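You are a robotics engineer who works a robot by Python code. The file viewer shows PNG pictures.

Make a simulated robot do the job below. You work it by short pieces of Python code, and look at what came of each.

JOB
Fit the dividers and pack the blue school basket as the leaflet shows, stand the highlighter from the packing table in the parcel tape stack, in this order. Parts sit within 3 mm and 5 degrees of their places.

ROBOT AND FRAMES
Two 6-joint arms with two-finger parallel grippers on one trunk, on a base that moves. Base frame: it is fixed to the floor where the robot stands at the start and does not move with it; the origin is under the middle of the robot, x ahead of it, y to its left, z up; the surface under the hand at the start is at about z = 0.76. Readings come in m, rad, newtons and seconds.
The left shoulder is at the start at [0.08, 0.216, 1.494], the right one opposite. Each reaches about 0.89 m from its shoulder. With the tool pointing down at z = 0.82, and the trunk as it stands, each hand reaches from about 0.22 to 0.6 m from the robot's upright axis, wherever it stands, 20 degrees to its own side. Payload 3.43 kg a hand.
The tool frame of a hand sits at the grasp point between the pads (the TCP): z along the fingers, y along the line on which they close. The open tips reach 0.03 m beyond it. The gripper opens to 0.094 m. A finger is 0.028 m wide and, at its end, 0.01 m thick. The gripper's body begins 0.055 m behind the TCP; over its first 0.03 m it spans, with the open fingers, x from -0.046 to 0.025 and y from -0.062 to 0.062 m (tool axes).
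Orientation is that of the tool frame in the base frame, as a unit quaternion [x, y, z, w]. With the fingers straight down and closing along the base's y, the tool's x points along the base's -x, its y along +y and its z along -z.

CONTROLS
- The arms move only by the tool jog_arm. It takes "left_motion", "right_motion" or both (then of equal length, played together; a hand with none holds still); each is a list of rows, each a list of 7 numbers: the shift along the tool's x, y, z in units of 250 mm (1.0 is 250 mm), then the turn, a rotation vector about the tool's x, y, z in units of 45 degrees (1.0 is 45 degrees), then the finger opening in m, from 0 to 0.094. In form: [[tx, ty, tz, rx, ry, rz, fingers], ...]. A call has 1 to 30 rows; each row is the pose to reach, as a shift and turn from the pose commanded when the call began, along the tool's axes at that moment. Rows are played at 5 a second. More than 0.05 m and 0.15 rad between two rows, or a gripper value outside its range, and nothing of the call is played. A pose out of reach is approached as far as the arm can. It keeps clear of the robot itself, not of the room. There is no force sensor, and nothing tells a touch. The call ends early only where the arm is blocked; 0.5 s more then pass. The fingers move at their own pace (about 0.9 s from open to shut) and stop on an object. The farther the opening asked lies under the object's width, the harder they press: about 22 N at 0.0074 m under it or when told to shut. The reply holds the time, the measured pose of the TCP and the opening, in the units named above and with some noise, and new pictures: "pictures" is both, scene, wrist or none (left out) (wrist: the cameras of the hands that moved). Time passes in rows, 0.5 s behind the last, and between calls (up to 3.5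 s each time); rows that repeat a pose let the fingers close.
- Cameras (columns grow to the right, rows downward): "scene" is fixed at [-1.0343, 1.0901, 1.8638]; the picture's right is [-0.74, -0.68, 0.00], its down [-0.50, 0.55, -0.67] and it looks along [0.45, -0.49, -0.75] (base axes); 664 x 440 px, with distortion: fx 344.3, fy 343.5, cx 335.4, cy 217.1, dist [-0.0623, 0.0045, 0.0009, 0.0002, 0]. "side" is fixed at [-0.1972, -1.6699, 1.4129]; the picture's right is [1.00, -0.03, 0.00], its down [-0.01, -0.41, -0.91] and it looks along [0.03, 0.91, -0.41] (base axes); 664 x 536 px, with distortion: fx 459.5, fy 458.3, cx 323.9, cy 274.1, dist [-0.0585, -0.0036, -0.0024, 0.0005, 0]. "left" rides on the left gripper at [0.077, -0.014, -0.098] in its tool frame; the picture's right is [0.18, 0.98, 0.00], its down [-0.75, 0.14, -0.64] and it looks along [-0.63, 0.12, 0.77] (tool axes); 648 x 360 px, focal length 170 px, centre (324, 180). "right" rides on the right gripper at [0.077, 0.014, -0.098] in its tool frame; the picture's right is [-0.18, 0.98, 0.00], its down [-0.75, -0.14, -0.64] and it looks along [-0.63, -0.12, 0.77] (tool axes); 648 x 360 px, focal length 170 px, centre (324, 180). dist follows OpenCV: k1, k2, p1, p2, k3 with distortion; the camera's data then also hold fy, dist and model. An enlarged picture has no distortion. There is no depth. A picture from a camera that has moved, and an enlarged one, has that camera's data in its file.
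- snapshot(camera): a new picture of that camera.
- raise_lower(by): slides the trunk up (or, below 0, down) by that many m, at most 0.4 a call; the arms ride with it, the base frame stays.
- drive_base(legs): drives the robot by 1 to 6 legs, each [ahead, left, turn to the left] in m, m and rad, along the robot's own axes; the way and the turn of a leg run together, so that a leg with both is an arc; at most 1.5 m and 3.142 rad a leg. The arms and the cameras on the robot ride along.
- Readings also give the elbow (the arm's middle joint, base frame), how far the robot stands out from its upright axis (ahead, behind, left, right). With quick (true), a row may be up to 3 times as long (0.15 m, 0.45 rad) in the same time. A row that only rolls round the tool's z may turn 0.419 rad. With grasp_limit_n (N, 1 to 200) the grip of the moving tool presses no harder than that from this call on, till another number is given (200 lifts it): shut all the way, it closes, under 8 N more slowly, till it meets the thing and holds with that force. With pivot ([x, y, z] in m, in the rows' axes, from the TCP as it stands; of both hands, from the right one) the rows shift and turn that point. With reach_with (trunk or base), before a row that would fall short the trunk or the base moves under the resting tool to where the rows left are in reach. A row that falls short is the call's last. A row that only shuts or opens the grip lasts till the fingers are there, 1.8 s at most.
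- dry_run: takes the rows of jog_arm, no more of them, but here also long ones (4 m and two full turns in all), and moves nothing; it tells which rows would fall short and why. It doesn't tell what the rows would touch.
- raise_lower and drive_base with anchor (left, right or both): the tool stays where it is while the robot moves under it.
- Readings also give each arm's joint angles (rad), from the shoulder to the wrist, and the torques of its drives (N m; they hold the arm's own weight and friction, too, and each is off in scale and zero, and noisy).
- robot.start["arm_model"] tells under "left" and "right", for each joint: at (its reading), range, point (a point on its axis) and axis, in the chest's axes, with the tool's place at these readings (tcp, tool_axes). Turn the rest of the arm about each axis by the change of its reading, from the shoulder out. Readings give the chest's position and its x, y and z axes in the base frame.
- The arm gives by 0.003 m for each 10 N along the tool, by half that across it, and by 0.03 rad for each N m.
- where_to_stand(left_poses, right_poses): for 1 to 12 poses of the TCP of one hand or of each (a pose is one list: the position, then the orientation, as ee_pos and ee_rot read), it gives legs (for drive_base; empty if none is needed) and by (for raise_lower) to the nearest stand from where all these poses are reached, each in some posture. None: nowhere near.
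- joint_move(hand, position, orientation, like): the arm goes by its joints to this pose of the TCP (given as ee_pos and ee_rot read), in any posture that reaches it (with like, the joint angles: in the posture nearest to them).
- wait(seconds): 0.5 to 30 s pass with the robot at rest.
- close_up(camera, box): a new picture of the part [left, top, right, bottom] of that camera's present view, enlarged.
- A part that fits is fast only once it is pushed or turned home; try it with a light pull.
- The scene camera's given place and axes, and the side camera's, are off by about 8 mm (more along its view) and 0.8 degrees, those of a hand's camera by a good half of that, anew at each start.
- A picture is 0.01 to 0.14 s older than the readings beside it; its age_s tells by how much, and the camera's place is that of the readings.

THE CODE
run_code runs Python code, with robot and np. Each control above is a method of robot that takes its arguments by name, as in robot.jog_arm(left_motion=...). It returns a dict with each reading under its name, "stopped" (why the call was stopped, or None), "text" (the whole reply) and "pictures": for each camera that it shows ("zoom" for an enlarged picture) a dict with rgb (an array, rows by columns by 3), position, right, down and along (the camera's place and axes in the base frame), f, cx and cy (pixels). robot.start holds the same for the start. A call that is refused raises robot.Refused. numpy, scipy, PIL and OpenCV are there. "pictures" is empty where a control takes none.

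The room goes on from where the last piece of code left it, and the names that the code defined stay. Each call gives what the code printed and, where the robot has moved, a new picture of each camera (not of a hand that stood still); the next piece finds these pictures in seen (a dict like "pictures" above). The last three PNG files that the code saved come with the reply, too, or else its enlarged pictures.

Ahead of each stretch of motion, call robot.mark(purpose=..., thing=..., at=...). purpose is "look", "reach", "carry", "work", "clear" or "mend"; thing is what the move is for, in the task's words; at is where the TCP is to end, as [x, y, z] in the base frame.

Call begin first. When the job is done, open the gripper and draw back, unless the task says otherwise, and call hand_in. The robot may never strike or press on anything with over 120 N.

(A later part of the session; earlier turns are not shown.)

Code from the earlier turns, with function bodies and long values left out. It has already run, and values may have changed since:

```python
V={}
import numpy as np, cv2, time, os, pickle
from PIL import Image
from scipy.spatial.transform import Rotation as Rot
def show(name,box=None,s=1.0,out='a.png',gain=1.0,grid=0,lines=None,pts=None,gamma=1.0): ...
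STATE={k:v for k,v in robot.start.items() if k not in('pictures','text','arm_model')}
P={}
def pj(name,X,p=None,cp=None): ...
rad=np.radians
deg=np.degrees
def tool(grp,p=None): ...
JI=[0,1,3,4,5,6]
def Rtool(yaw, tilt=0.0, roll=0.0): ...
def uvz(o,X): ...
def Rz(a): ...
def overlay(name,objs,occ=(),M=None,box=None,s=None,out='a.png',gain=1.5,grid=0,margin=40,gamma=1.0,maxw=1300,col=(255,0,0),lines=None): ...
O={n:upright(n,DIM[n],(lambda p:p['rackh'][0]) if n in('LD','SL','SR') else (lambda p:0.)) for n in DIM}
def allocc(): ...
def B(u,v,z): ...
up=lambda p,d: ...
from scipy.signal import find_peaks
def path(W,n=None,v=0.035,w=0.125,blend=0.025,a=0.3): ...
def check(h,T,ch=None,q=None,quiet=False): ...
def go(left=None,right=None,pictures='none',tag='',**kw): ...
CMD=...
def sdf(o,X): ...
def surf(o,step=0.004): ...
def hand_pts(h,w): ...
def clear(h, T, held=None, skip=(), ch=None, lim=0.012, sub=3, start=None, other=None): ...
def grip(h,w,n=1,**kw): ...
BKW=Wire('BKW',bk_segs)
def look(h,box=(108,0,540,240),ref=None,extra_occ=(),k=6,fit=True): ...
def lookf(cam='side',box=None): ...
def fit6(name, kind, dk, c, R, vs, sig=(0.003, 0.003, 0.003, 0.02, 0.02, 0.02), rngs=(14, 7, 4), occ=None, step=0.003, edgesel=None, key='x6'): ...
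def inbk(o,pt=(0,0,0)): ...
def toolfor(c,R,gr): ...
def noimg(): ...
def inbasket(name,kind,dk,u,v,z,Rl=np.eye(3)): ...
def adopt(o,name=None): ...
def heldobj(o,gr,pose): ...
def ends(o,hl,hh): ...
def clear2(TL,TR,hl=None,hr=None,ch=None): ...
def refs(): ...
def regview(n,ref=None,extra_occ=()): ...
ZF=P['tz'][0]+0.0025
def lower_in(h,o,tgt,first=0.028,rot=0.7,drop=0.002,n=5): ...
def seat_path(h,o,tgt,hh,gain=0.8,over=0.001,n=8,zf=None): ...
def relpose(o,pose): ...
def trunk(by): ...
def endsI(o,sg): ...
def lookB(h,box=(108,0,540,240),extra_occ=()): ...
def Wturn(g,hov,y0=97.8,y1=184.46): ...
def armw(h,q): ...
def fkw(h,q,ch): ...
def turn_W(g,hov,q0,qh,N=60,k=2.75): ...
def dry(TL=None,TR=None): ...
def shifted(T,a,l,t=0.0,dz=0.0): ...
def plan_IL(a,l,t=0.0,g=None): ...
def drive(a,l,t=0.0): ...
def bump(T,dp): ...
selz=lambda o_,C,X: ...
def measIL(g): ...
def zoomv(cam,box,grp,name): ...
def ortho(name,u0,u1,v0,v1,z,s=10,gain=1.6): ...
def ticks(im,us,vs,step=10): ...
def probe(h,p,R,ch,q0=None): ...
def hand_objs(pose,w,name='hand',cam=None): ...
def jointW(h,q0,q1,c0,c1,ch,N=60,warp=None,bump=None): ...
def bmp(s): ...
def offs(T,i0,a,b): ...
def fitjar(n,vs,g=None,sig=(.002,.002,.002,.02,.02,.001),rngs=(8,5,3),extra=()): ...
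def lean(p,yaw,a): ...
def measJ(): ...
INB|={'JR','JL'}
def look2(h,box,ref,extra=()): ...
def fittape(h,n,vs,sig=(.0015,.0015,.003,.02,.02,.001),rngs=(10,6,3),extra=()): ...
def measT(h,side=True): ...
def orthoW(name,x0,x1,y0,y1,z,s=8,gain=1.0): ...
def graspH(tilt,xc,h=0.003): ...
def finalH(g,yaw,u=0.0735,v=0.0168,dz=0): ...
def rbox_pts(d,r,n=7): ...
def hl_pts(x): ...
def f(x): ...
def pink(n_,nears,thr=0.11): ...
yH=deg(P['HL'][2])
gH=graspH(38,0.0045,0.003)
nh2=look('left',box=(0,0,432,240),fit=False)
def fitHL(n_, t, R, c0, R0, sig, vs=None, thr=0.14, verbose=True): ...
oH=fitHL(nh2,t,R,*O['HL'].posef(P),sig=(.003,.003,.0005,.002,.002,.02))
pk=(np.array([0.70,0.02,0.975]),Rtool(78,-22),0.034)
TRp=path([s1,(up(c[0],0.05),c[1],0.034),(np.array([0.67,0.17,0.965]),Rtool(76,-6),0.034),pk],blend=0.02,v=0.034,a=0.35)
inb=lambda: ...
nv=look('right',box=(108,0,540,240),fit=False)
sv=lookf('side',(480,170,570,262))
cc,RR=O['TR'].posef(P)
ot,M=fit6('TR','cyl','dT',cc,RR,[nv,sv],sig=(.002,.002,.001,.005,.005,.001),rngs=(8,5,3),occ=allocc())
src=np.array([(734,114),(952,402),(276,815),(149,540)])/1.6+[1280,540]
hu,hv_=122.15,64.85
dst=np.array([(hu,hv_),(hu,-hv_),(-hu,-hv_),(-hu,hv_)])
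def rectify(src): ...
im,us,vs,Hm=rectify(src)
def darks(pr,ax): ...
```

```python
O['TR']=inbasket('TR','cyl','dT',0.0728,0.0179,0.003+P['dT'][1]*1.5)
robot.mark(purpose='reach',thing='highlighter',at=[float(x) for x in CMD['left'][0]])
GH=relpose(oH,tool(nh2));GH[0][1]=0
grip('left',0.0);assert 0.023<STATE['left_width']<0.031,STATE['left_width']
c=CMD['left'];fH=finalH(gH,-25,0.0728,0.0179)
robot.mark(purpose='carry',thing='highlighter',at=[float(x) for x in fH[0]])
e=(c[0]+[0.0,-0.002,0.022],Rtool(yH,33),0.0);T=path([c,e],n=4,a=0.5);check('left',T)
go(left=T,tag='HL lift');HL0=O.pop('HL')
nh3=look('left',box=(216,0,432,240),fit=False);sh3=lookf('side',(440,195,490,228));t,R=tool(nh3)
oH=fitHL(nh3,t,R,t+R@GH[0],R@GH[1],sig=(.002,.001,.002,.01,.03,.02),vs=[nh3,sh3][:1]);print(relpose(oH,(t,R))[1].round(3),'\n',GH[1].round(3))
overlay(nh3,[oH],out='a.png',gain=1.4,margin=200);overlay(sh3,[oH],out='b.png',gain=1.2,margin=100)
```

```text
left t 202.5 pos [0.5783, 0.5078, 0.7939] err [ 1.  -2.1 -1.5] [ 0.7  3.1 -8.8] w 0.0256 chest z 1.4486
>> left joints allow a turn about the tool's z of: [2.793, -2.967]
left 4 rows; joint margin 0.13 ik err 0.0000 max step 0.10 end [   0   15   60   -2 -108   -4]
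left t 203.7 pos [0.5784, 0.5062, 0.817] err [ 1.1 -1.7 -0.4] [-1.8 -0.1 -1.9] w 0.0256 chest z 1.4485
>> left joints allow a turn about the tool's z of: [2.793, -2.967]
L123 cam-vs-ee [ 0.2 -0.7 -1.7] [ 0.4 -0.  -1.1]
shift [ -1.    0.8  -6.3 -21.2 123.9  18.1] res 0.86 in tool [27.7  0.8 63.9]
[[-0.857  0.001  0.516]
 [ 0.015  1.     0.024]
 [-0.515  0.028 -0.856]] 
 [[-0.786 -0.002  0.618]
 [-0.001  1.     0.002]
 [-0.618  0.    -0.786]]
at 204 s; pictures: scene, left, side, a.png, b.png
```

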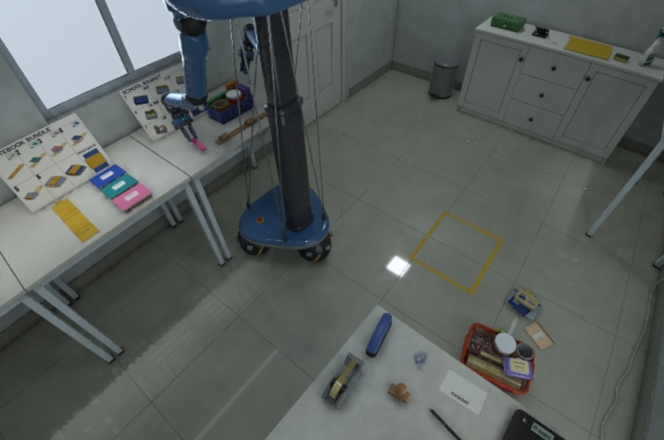

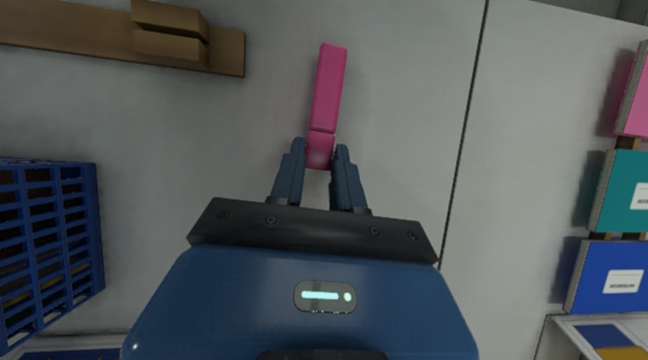

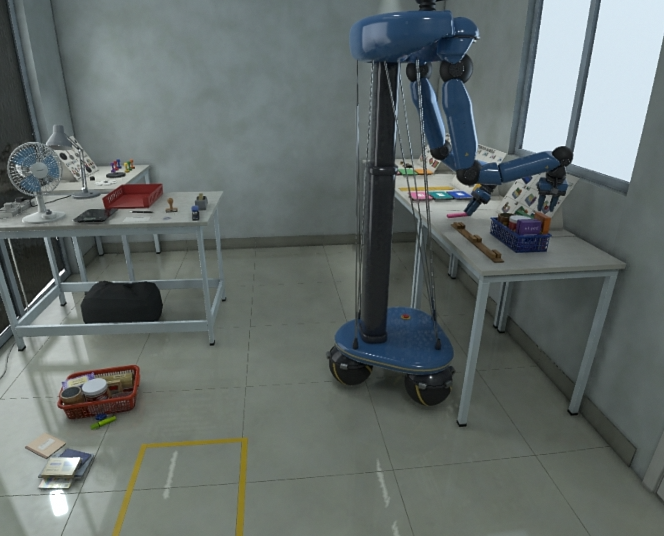

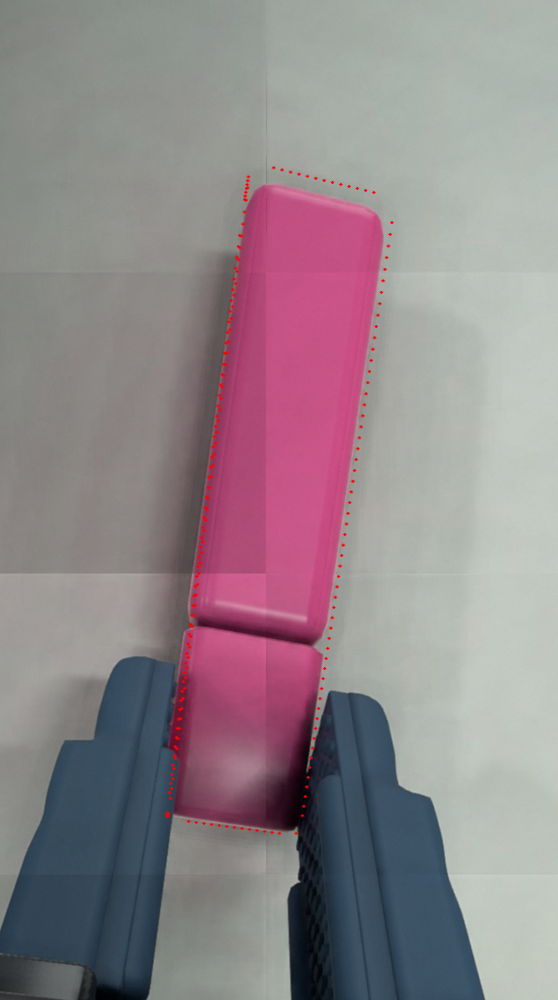

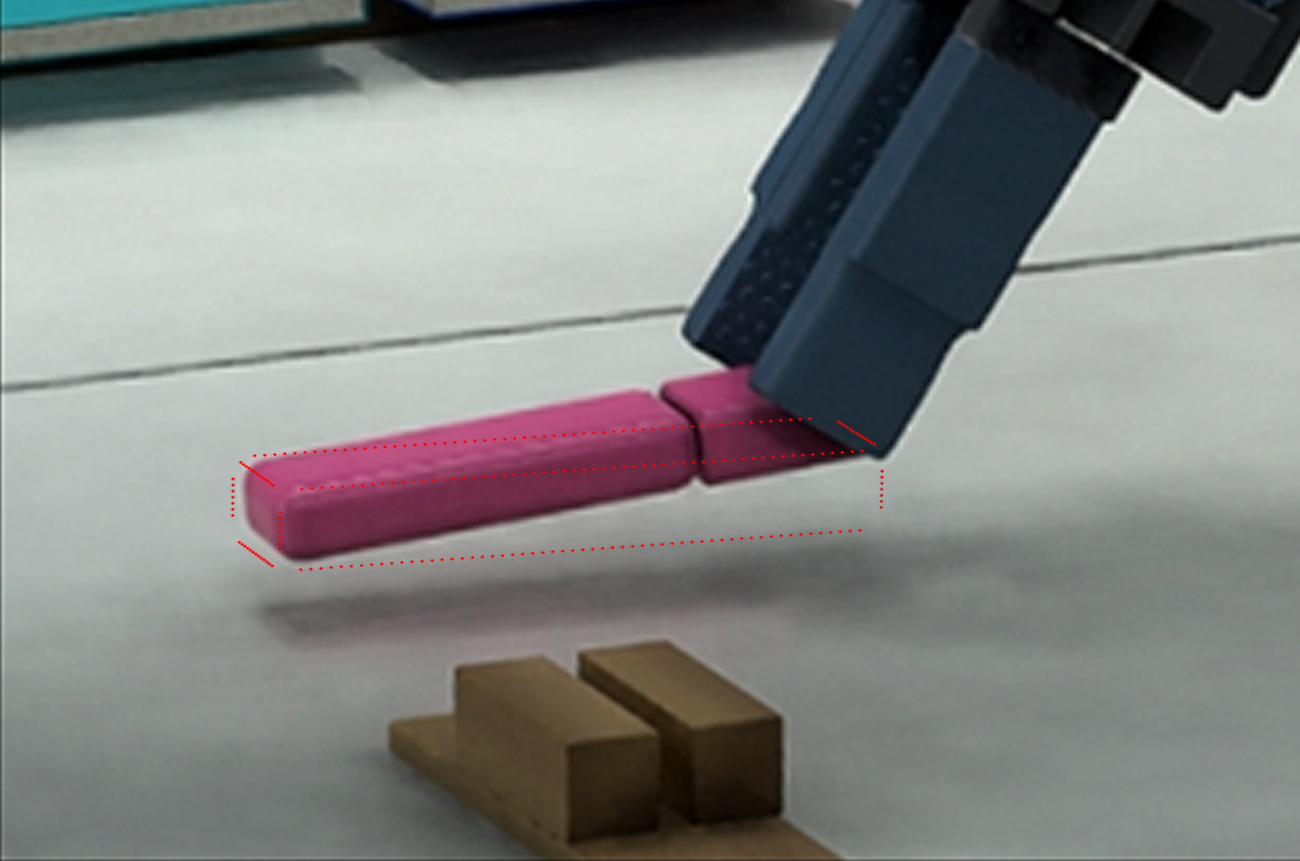

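```python
oH=heldobj(HL0,GH,(t,R));overlay(sh3,[oH],out='b.png',gain=1.2,margin=60)
hdH=surf(heldobj(HL0,GH,(np.zeros(3),np.eye(3))),0.003)
def poseH(u,v,zb,yaw,gr=None):
    Ro=Rz(rad(yaw))@Rot.from_rotvec([0,-np.pi/2,0]).as_matrix();return toolfor(B(u,v,zb+P['dH'][0]/2),Ro,gr or GH)
yF=-25;dirF=Rz(rad(yF))@[1,0,0];duv=(uvz('BK',B(0,0,0.8)+0.002*dirF))[:2];tH=np.array([0.0729,0.0175])+duv;print(tH)
fH=poseH(*tH,ZF+0.0005,yF);hvH=poseH(*tH,0.8584+0.012,yF);print(fH[0],hvH[0])
for w in(0.0256,0.031):
    X=fH[0]+np.vstack(hand_pts('left',w))@fH[1].T;print(w,{k:round(sdf(O[k],X).min()*1000,1) for k in('TR','JL','NB','SL')})
c=CMD['left'];e_=np.array([0.0012,-0.0018,-0.001])
Wc=[c,(np.array([0.585,0.485,0.875]),Rtool(-2,5),0.0),(np.array([0.605,0.42,0.945]),Rtool(-10,-25),0.0),(np.array([0.63,0.325,1.0]),Rtool(-20,-46),0.0),(hvH[0]-e_,hvH[1],0.0)]
Tc=path(Wc,v=0.034,w=0.115,blend=0.035,a=0.3)
Tw=[(p,R_,0.0256) for p,R_,w in Tc+[(up(fH[0],0.05),fH[1],0),(fH[0],fH[1],0)]]
clear('left',Tw,held=hdH,start=(c[0],c[1],0.0256),lim=0.025);print(np.array([deg(q[JI]) for q in check('left',Tw,quiet=True)]).round(0)[::2]);print(dry(Tw))
```

```text
[0.0719 0.0158]
[0.6382 0.2564 0.8803] [0.6382 0.2564 0.9879]
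0.0256 {'TR': np.float64(5.7), 'JL': np.float64(32.2), 'NB': np.float64(35.9), 'SL': np.float64(33.2)}
0.031 {'TR': np.float64(4.3), 'JL': np.float64(29.9), 'NB': np.float64(34.6), 'SL': np.float64(31.0)}
left 18 rows; joint margin 0.12 ik err 0.0000 max step 0.19 end [-38 -12  94 -12 -31  15]
   {('held', 'table'): (2.8, 18.0), ('held', 'TR'): (15.7, 14.7), ('held', 'TL'): (21.6, 17.3), ('finger', 'TR'): (5.7, 18.0)}
[[  -0.   13.   65.   -2. -108.   -4.]
 [  -1.    6.   80.   -1. -107.   -4.]
 [  -3.   -1.   96.   -0. -102.   -4.]
 [  -6.   -8.  108.    1.  -94.   -3.]
 [ -12.  -13.  117.    1.  -83.   -2.]
 [ -19.  -16.  122.    0.  -72.    0.]
 [ -29.  -16.  121.   -3.  -59.    4.]
 [ -36.  -14.  117.   -7.  -52.    9.]
 [ -38.  -13.  104.  -10.  -40.   13.]]
every row is in reach
at 204 s; pictures: scene, side, b.png
```

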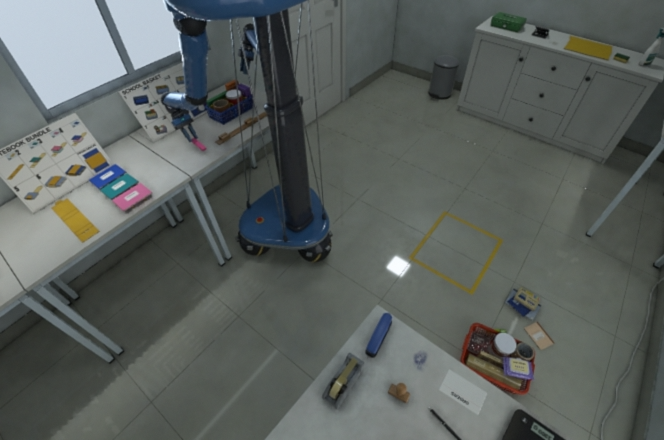

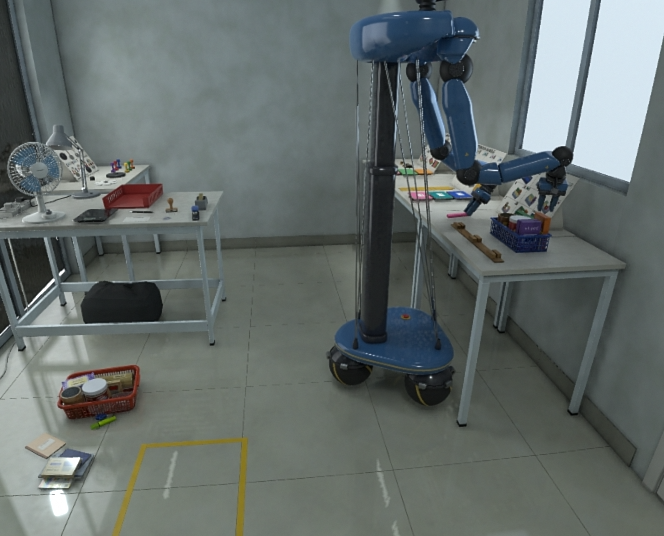

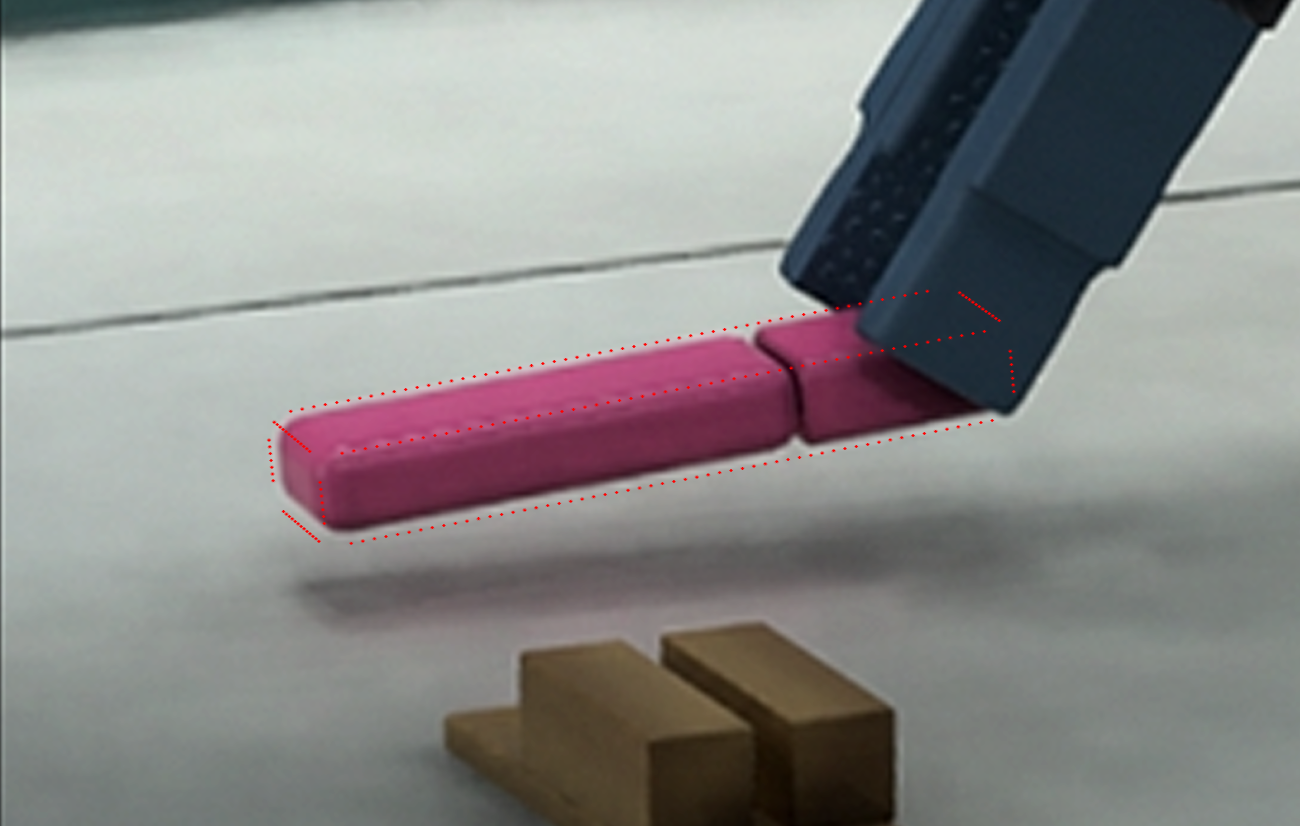

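```python
go(left=Tc,tag='HL over')
nh4=look('left',box=(108,0,540,240),fit=False);nr_=look('right',box=(324,120,432,240),fit=False);sh4=lookf('side',(480,170,570,262))
oH=heldobj(HL0,GH,tool(nh4));regview(nh4,ref=refs()+inb(),extra_occ=[oH]);P['vw_'+nr_][:]=P['vw_'+nv];oH=heldobj(HL0,GH,tool(nh4))
print('bottom',inbk(oH,(-P['dH'][0]/2,0,0)).round(1),'top',inbk(oH,(P['dH'][0]/2,0,0)).round(1))
overlay(nh4,[oH,BKW]+inb(),occ=allocc()+[oH],out='a.png',gain=1.4);overlay(sh4,[oH,O['TR']],occ=allocc()+[oH],out='b.png',gain=1.3,margin=60);overlay(nr_,[oH,O['TR']],occ=allocc()+[oH],out='c.png',gain=1.3,margin=60)
```

```text
left t 207.5 pos [0.6395, 0.2577, 0.9871] err [ 2.5 -0.5 -1.8] [ 2.9  5.3 -4.4] w 0.0256 chest z 1.4485
>> left joints allow a turn about the tool's z of: [3.142, -2.793]
L125 cam-vs-ee [ 1.  -0.9 -0.6] [-2.   0.5 -1.3]
R126 cam-vs-ee [-0.7  0.8  0.4] [-1.  -1.  -2.4]
L125 pts 435 med px 1.26 vw [-0.9 -1.4 -0.7 -0.  -0.   6.5] tool-cmd [ 2.  -2.4 -2.8] [1.9 5.6 1.4]
bottom [ 71.6  15.6 108.7] top [ 71.3  15.  223.2]
at 207 s; pictures: scene, left, side, a.png, b.png, c.png
```

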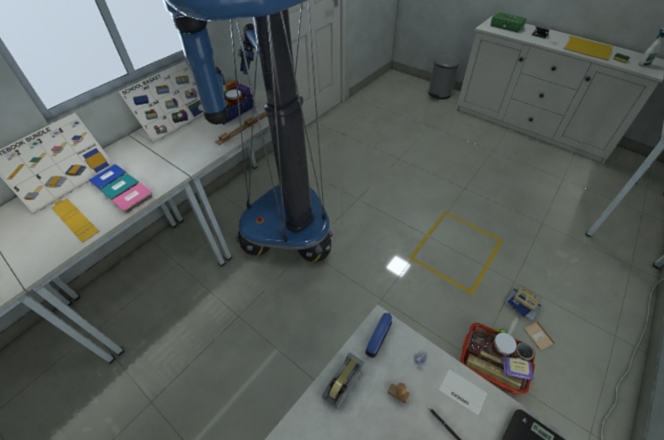

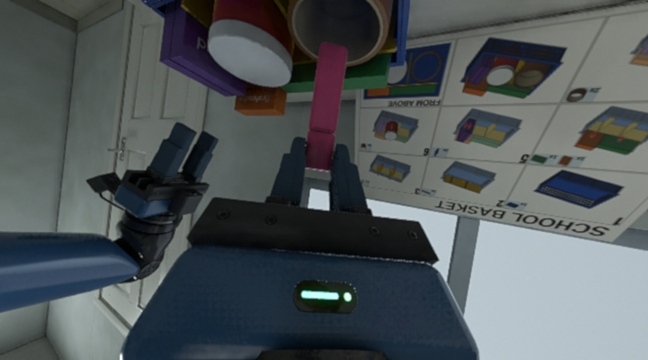

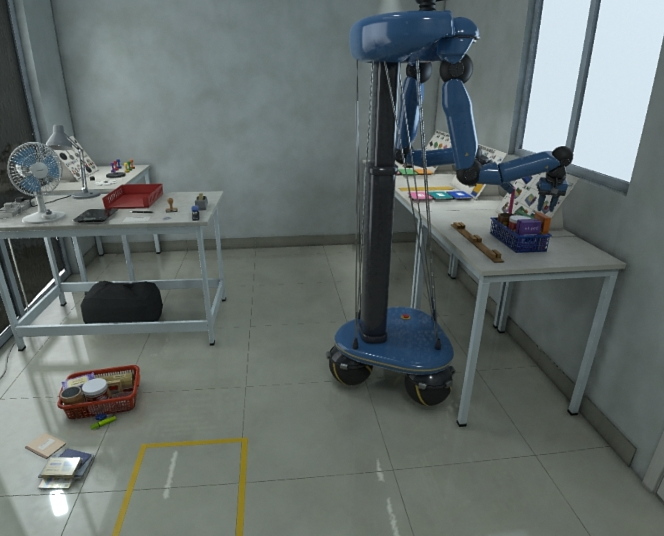

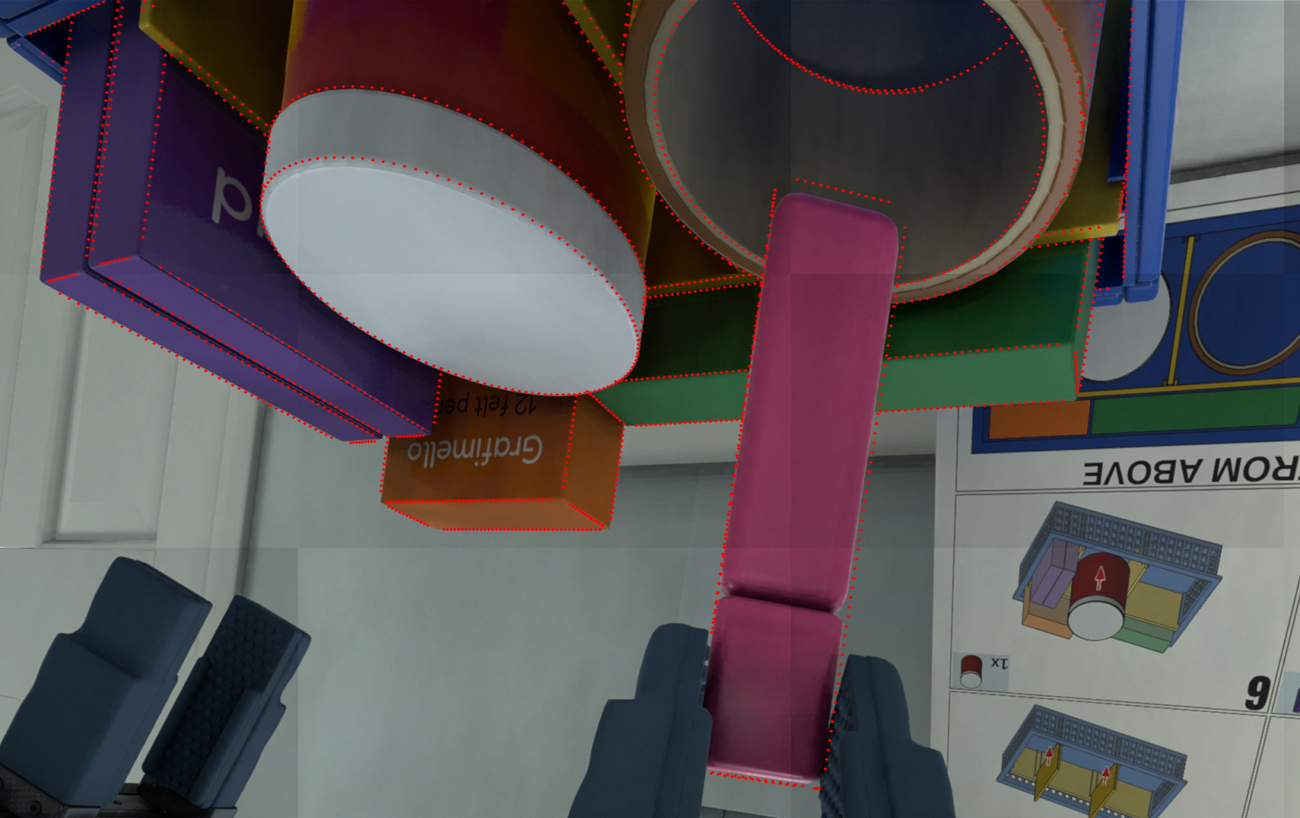

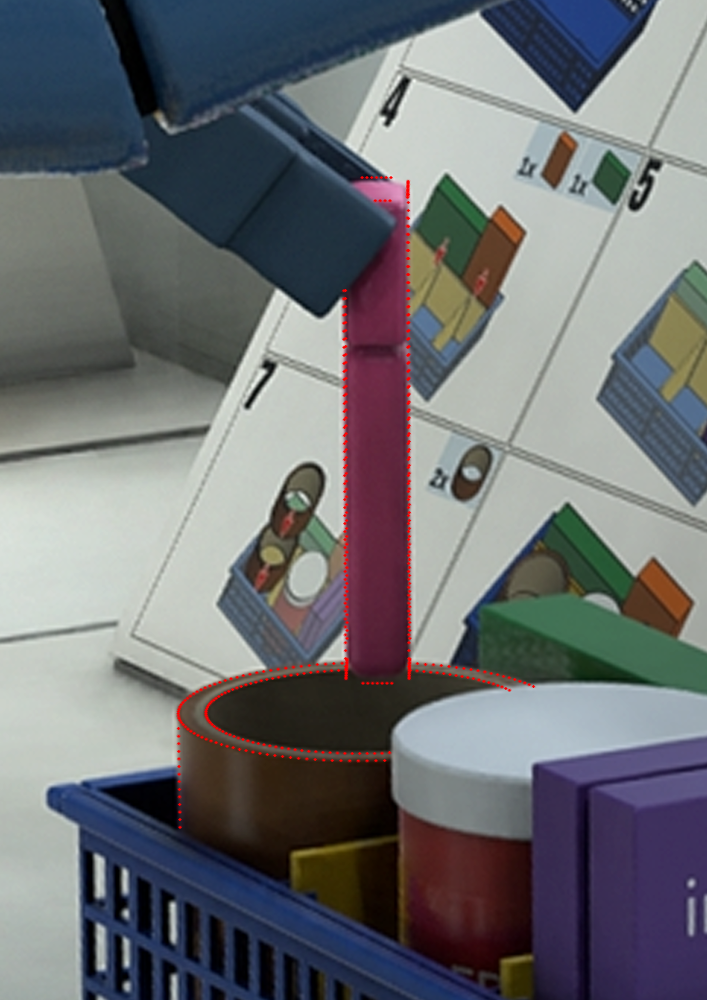

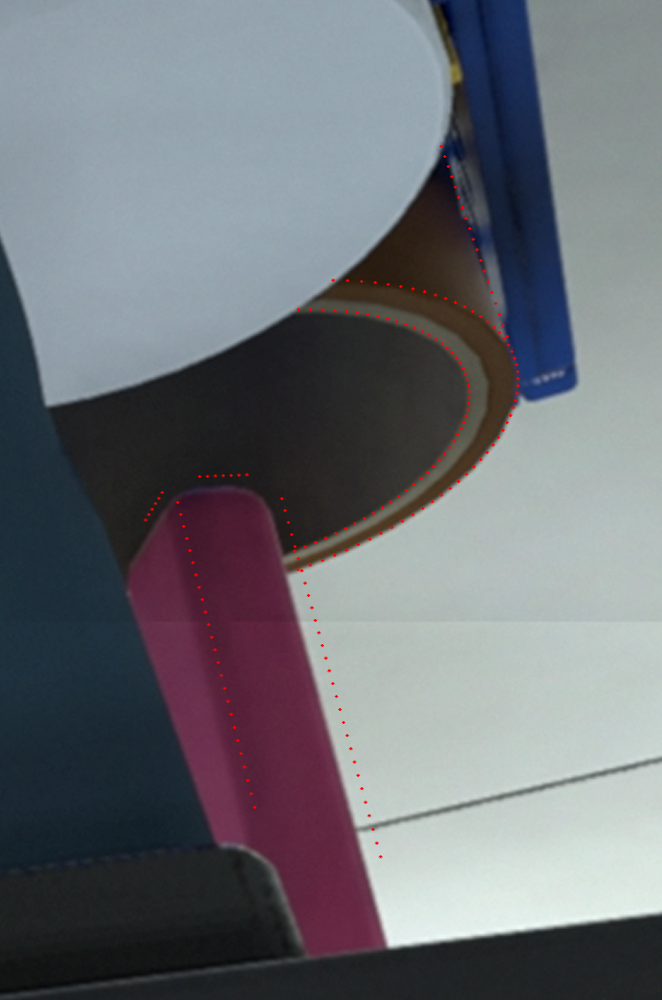

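```python
def lean_side(sv,oH,s0,s1):
    cH,RH=oH.posef(P);im=V[sv]['rgb'].astype(np.float32);g=(im[...,0]-im[...,1]);out=[];ws=np.arange(-0.014,0.0141,0.0001)
    for s in np.linspace(s0,s1,12):
        q=pj(sv,cH+RH[:,0]*s+ws[:,None]*RH[:,2]).astype(np.float32)-0.5
        pr=cv2.remap(g,q[:,0][None],q[:,1][None],cv2.INTER_LINEAR)[0];m=pr>0.5*np.median(pr[110:170]);i=140
        a_=i
        while a_>0 and m[a_-1]: a_-=1
        b_=i
        while b_<len(ws)-1 and m[b_+1]: b_+=1
        out.append((s,(ws[a_]+ws[b_])/2,ws[b_]-ws[a_]))
    out=np.array(out);k=np.polyfit(out[:,0],out[:,1],1);print((out*1000).round(1).T.tolist());return k
k=lean_side(sh4,oH,-0.048,0.014);cH,RH=oH.posef(P);ax=RH[:,0]+k[0]*RH[:,2]
print('slope deg',deg(k[0]).round(2),'axis lean along thin/wide (deg)',deg(ax@dirF).round(2),deg(ax@np.cross([0,0,1],dirF)).round(2))
for w in(0.031,0.034,0.037):
    X=fH[0]+np.vstack(hand_pts('left',w))@fH[1].T;print(w,round(sdf(O['TR'],X).min()*1000,1))
noimg()
```

```text
[[-48.0, -42.4, -36.7, -31.1, -25.5, -19.8, -14.2, -8.5, -2.9, 2.7, 8.4, 14.0], [0.2, 0.3, 0.4, 0.5, 0.5, 0.3, 0.2, 0.1, 0.2, 0.2, 0.2, 0.2], [14.5, 14.7, 14.8, 15.4, 15.2, 14.4, 14.6, 14.7, 14.7, 14.7, 14.8, 14.7]]
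slope deg -0.17 axis lean along thin/wide (deg) 0.51 0.04
0.031 4.3
0.034 3.7
0.037 2.8
at 207 s; pictures: none.png
```

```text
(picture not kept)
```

```python
c=CMD['left'];dR=Rot.from_rotvec(0.8*np.cross(ax,[0,0,1])).as_matrix();tip=cH-RH[:,0]*0.057
tgt=B(tH[0],tH[1],0.7598+0.003-0.0012);tgt[:2]=tip[:2]+0.6*(tgt[:2]-tip[:2])
e=(tgt+dR@(c[0]-tip),dR@c[1],0.0);print(((e[0]-c[0])*1000).round(1))
s=np.array([.04,.12,.25,.40,.55,.69,.81,.895,.95,.98,.994,1.0]);rv=Rot.from_matrix(dR).as_rotvec()
T=[(c[0]+(e[0]-c[0])*[min(1,2*x),min(1,2*x),x],Rot.from_rotvec(rv*min(1,2*x)).as_matrix()@c[1],0.0) for x in s]
tx=dry(T);assert 'every' in tx
print(STATE['left_joint torques']);go(left=T,tag='HL set');print(STATE['left_joint torques'])
nh5=look('left',box=(108,0,540,240),fit=False);sh5=lookf('side',(490,195,545,245))
oH=heldobj(HL0,GH,tool(nh5));regview(nh5,ref=refs()+inb(),extra_occ=[oH]);oH=heldobj(HL0,GH,tool(nh5))
print('bottom',inbk(oH,(-0.057,0,0)).round(1),'top',inbk(oH,(0.057,0,0)).round(1))
for w in(0.0256,0.033):
    t,R=tool(nh5);print(w,round(sdf(O['TR'],t+np.vstack(hand_pts('left',w))@R.T).min()*1000,1))
overlay(nh5,[oH,BKW]+inb(),occ=allocc()+[oH],out='a.png',gain=1.4);overlay(sh5,[oH,O['TR']],occ=allocc()+[oH],out='b.png',gain=1.3,margin=100)
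```

```text
[  -0.9    0.5 -107.3]
[-0.28, 6.53, 0.39, 9.67, 0.05, 0.92, 0.09]
left t 210.0 pos [0.6378, 0.2569, 0.8808] err [ 1.7 -1.8 -0.7] [-1.3  6.1 -7.2] w 0.0256 chest z 1.4485
>> left joints allow a turn about the tool's z of: [3.142, -2.618]
[-0.81, 6.07, 0.49, 8.67, -0.04, 0.83, 0.14]
L128 cam-vs-ee [ 1.8  1.  -1. ] [-0.4 -2.2  1.7]
L128 pts 390 med px 0.85 vw [-0.7 -0.7  0.3  0.8  0.8  1.1] tool-cmd [ 1.9 -1.9 -0.9] [-0.8  5.8 -5.3]
bottom [71.8 16.   3.6] top [ 72.2  16.1 117.6]
0.0256 5.8
0.033 4.0
at 210 s; pictures: scene, left, side, a.png, b.png
```

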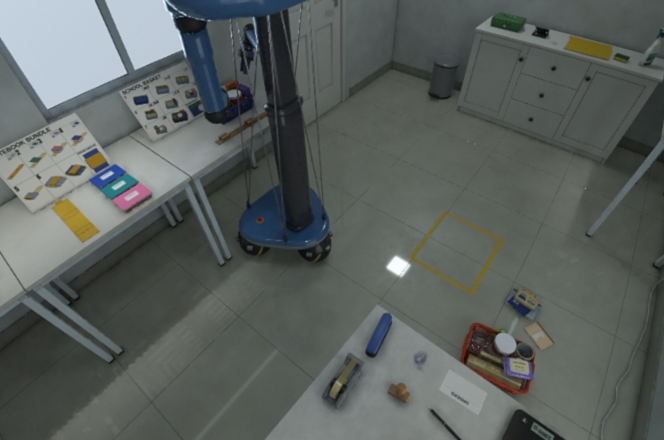

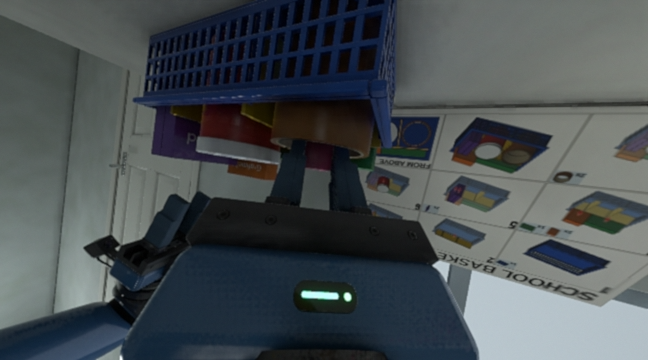

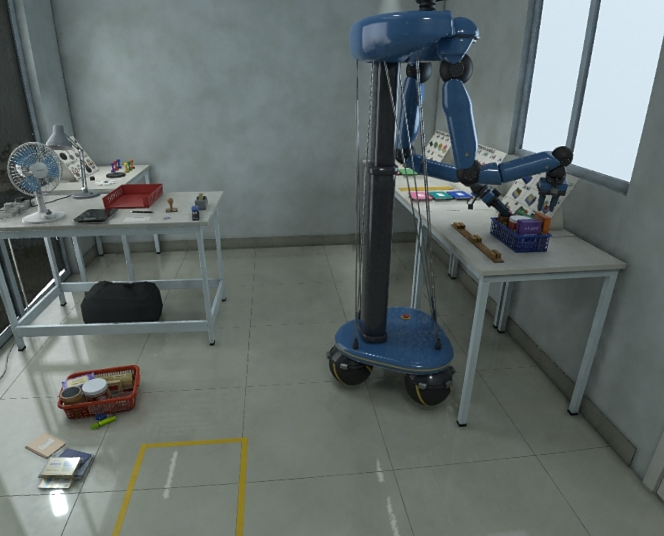

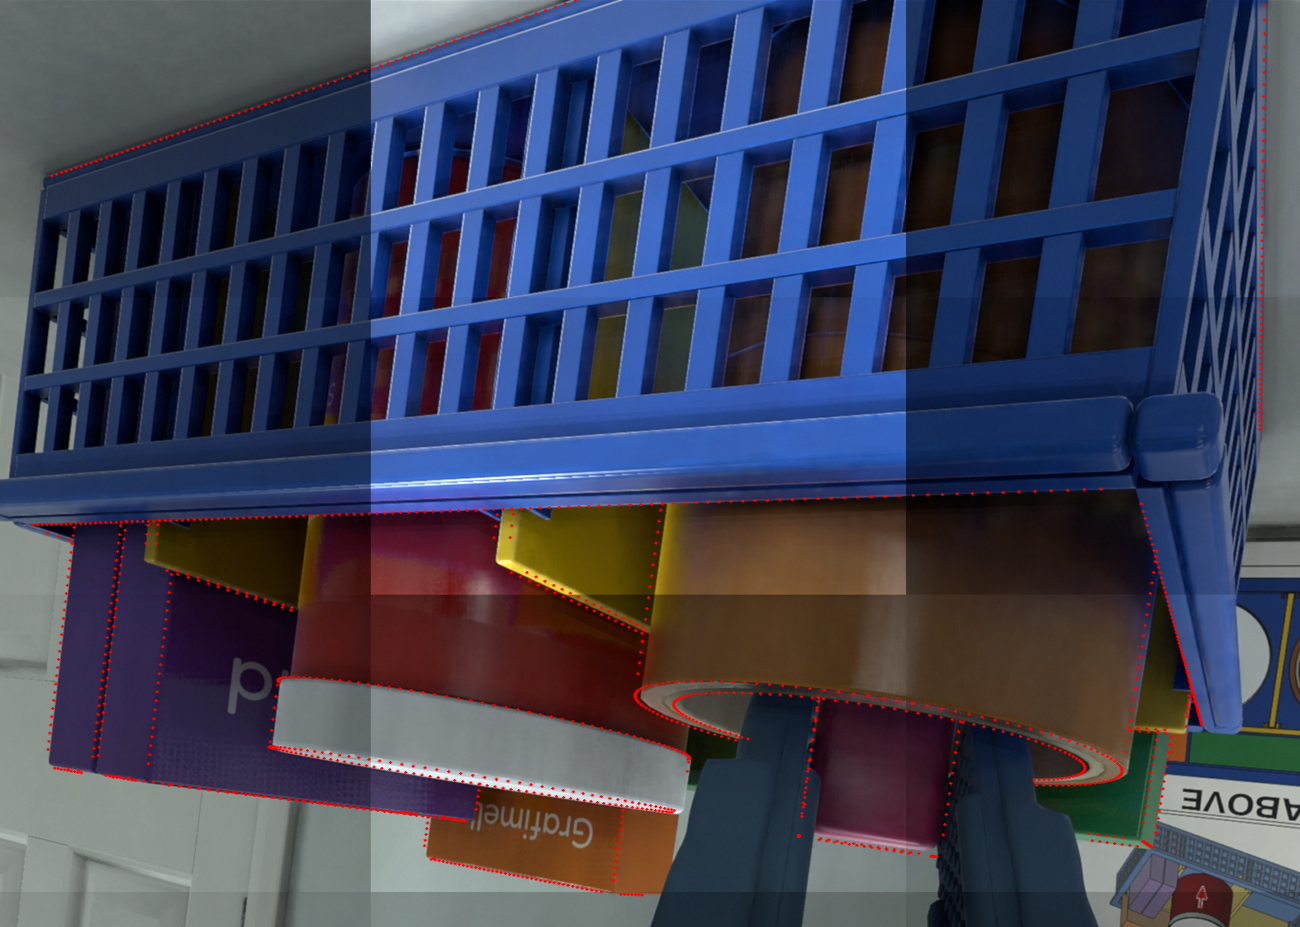

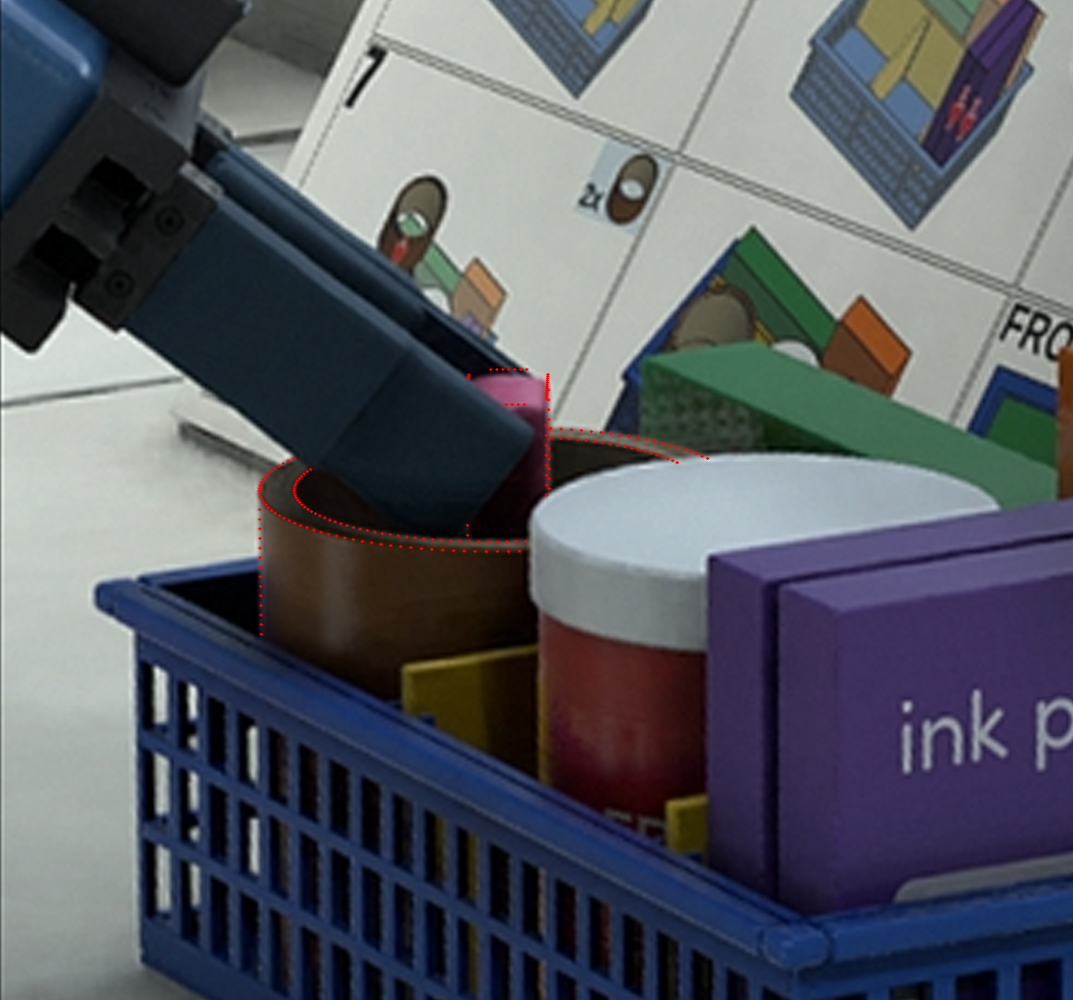

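```python
O['HL']=adopt(oH,'HL');INB.add('HL')
c=CMD['left'];away=-dirF*0.05+[0,0,0.075]
robot.mark(purpose='clear',thing='highlighter',at=[0.585,0.36,0.985])
grip('left',0.033)
nh6=look('left',box=(270,120,378,180),fit=False);sh6=lookf('side',(490,195,545,245));nr6_=look('right',box=(324,120,432,240),fit=False);P['vw_'+nh6][:]=P['vw_'+nh5];P['vw_'+nr6_][:]=P['vw_'+nv]
overlay(nh6,[O['HL'],O['TR']],occ=allocc(),out='a.png',gain=1.6);overlay(sh6,[O['HL'],O['TR']],occ=allocc(),out='b.png',gain=1.3,margin=60);overlay(nr6_,[O['HL'],O['TR']],occ=allocc(),out='c.png',gain=1.3,margin=60)
```

```text
left t 210.7 pos [0.6378, 0.2569, 0.8803] err [ 1.7 -1.8 -1.2] [-1.3  6.1 -7.2] w 0.0325 chest z 1.4485
>> left joints allow a turn about the tool's z of: [3.142, -2.618]
L130 cam-vs-ee [ 1.8  1.  -0.9] [ 0.1 -1.7  1.7]
R132 cam-vs-ee [-0.8  0.9  0.3] [-0.9 -1.  -2.3]
at 211 s; pictures: scene, left, side, a.png, b.png, c.png
```

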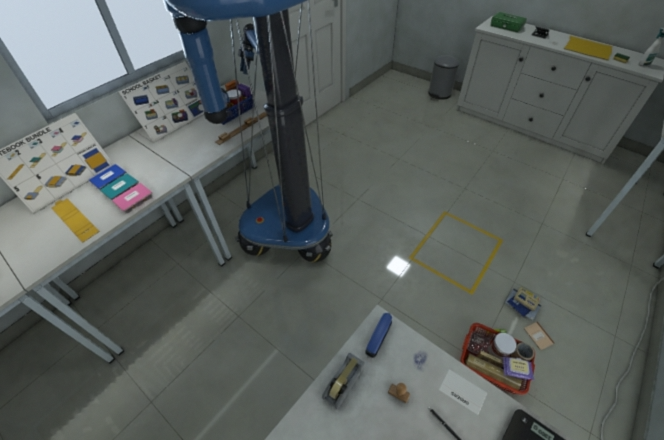

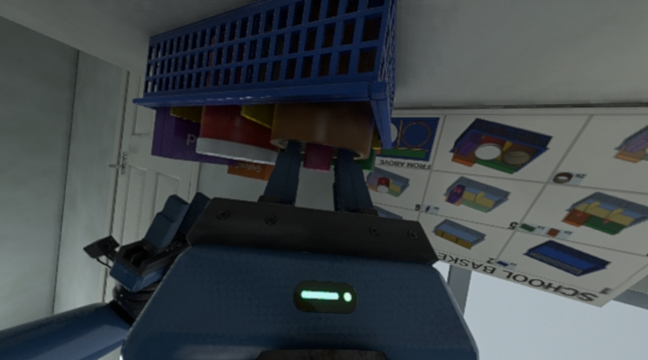

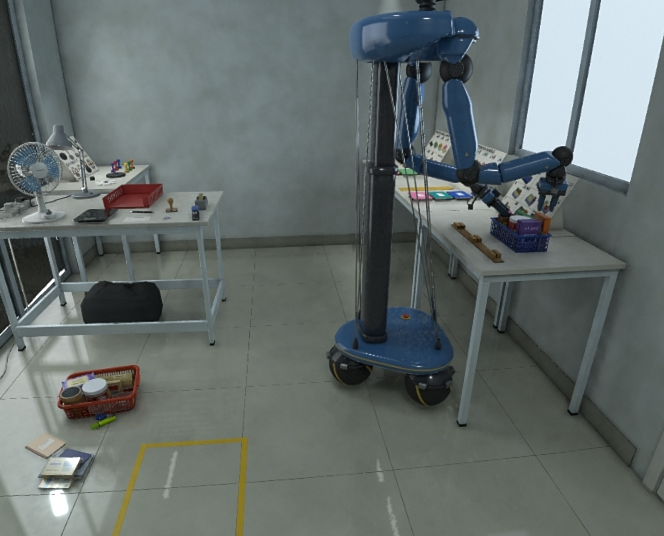

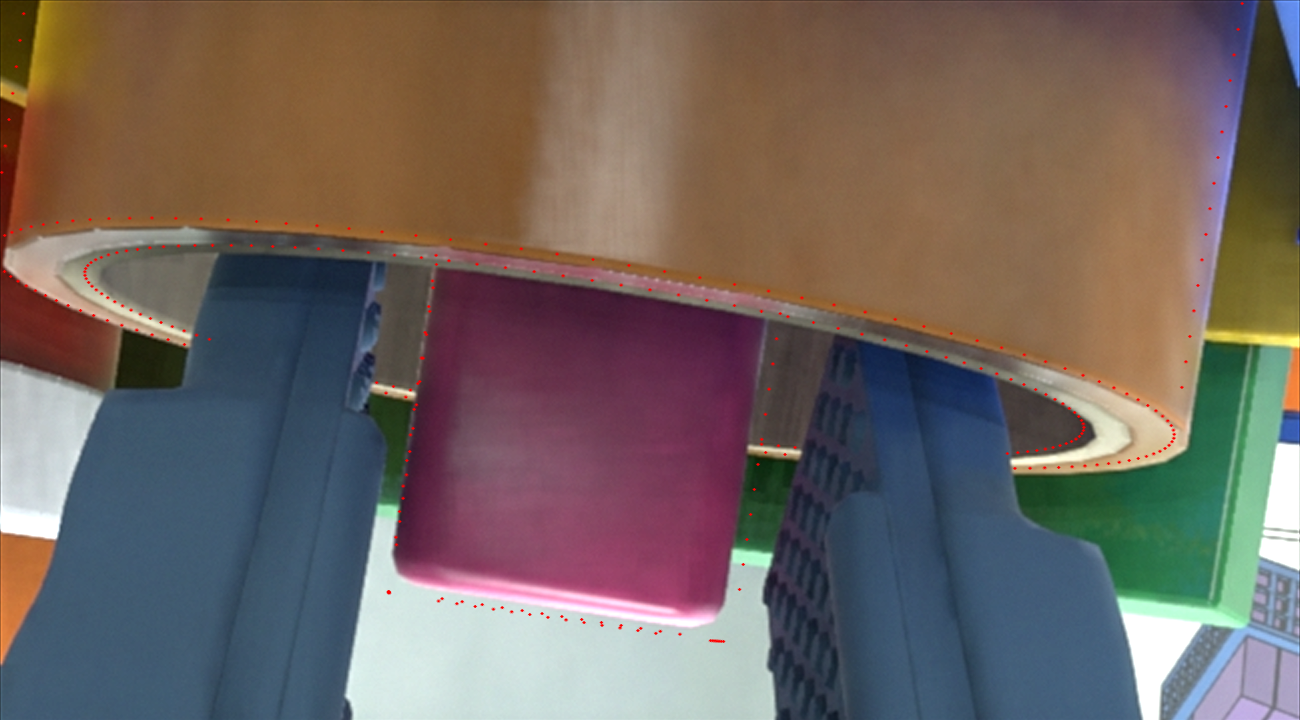

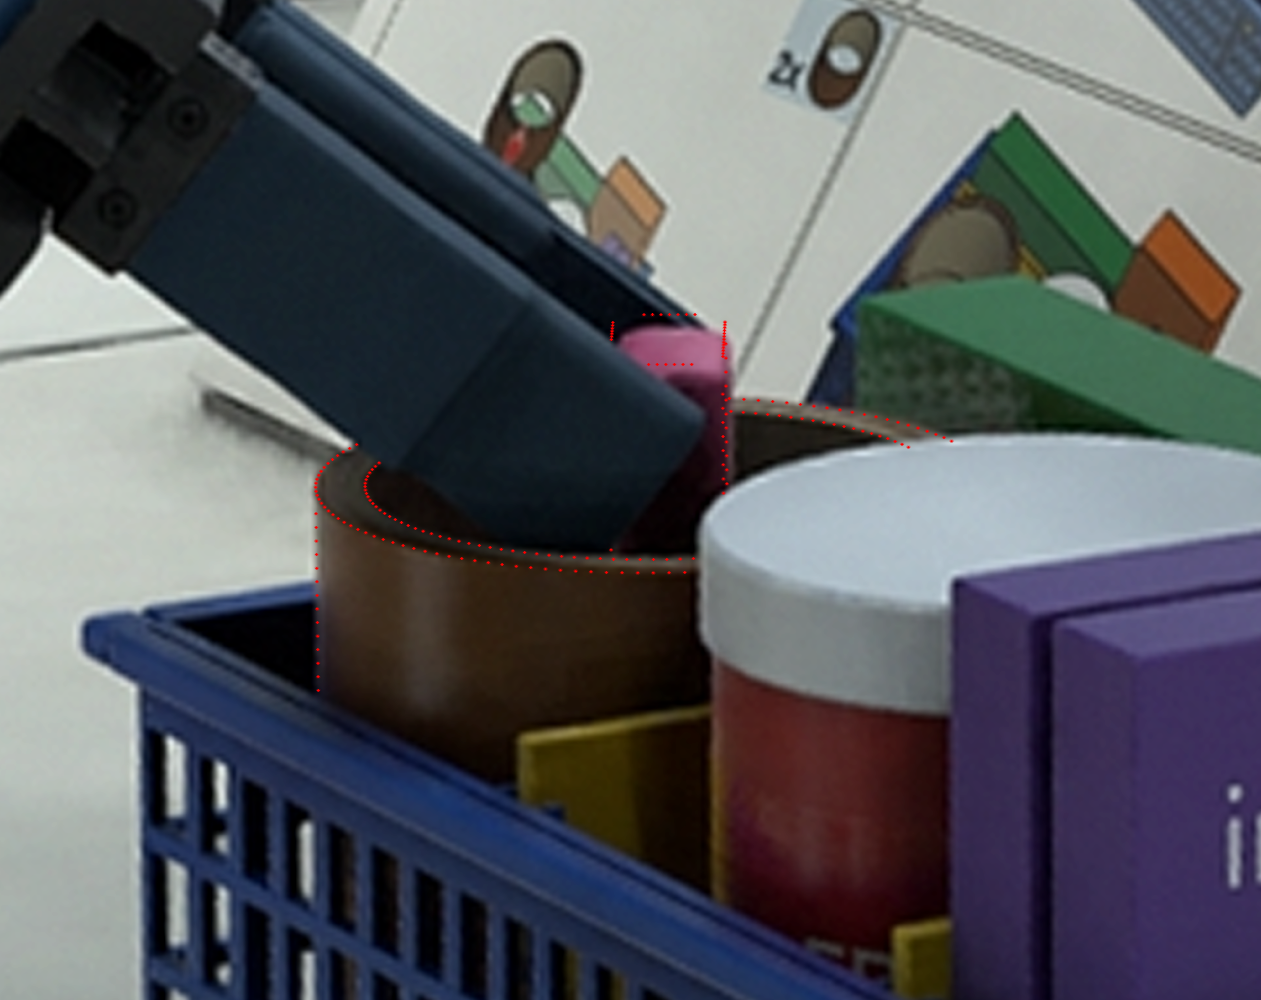

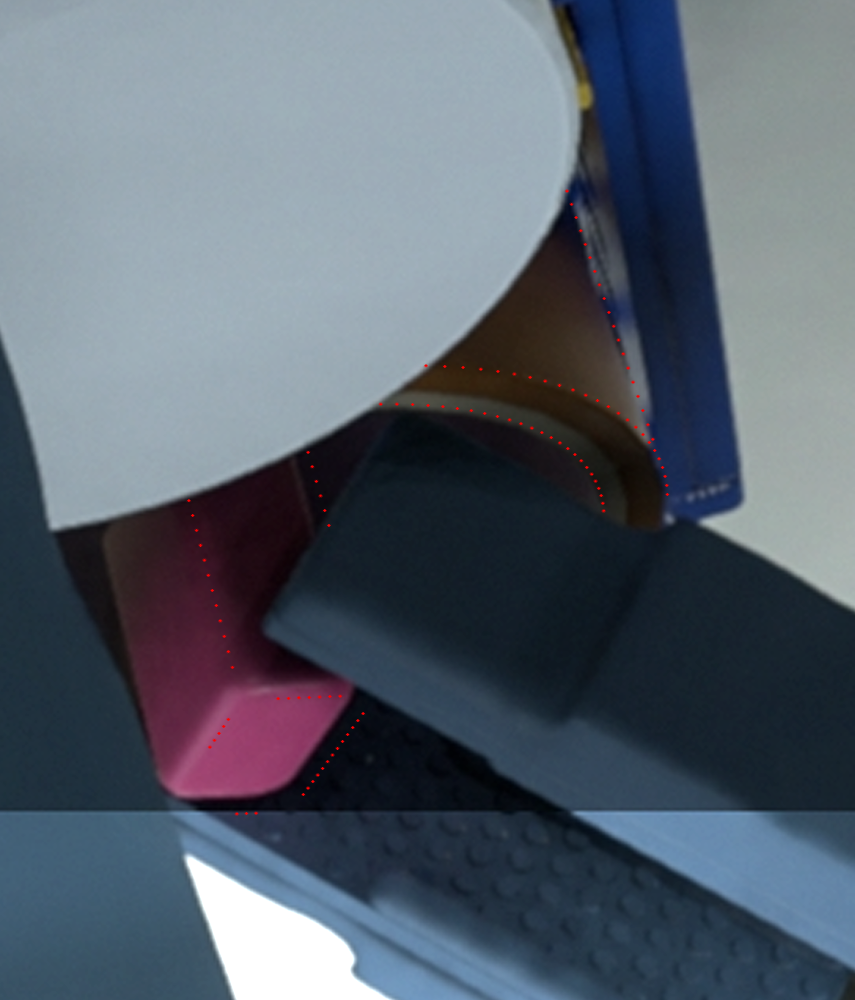

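```python
c=CMD['left'];cr=CMD['right']
w1=(c[0]-0.022*dirF+[0,0,0.036],c[1],0.044);eL=(np.array([0.565,0.33,1.02]),Rtool(-18,-36),0.094)
TLp=path([c,w1,(c[0]-0.04*dirF+[0,0,0.07],c[1],0.06),eL],n=11,blend=0.012,a=0.5)
TLp=[(p,R,w) for p,R,w in TLp]
eR=(np.array([0.665,-0.06,1.0]),Rtool(70,-25),0.094);TRp=path([cr,eR],n=11,a=0.5)
off=tool(nh5)[0]-c[0]
clear('left',[(p+off,R,w) for p,R,w in TLp],start=(c[0]+off,c[1],c[2]),lim=0.012,other=eR);clear('right',TRp,lim=0.05,other=eL);clear2(TLp,TRp)
print([(np.round((p-c[0])*1000).tolist(),round(w*1000,1)) for p,R,w in TLp[:5]])
print(dry(TLp,TRp));noimg()
```

```text
left 11 rows; joint margin 0.24 ik err 0.0000 max step 0.14 end [-34 -20 133  -7 -77  11]
   {('finger', 'TR'): (3.9, 0.3), ('finger', 'HL'): (4.2, 0.3)}
right 11 rows; joint margin 0.00 ik err 0.0000 max step 0.03 end [  34    6  107   27 -115  -87]
   {}
between the arms, mm: [191, 194, 198, 204, 211, 226, 237, 245, 249, 251, 252]
[([-4.0, 2.0, 6.0], 35.0), ([-9.0, 4.0, 16.0], 38.0), ([-16.0, 8.0, 30.0], 42.0), ([-25.0, 12.0, 47.0], 49.0), ([-34.0, 17.0, 66.0], 58.2)]
every row is in reach
at 211 s; pictures: scene, side, none.png
```

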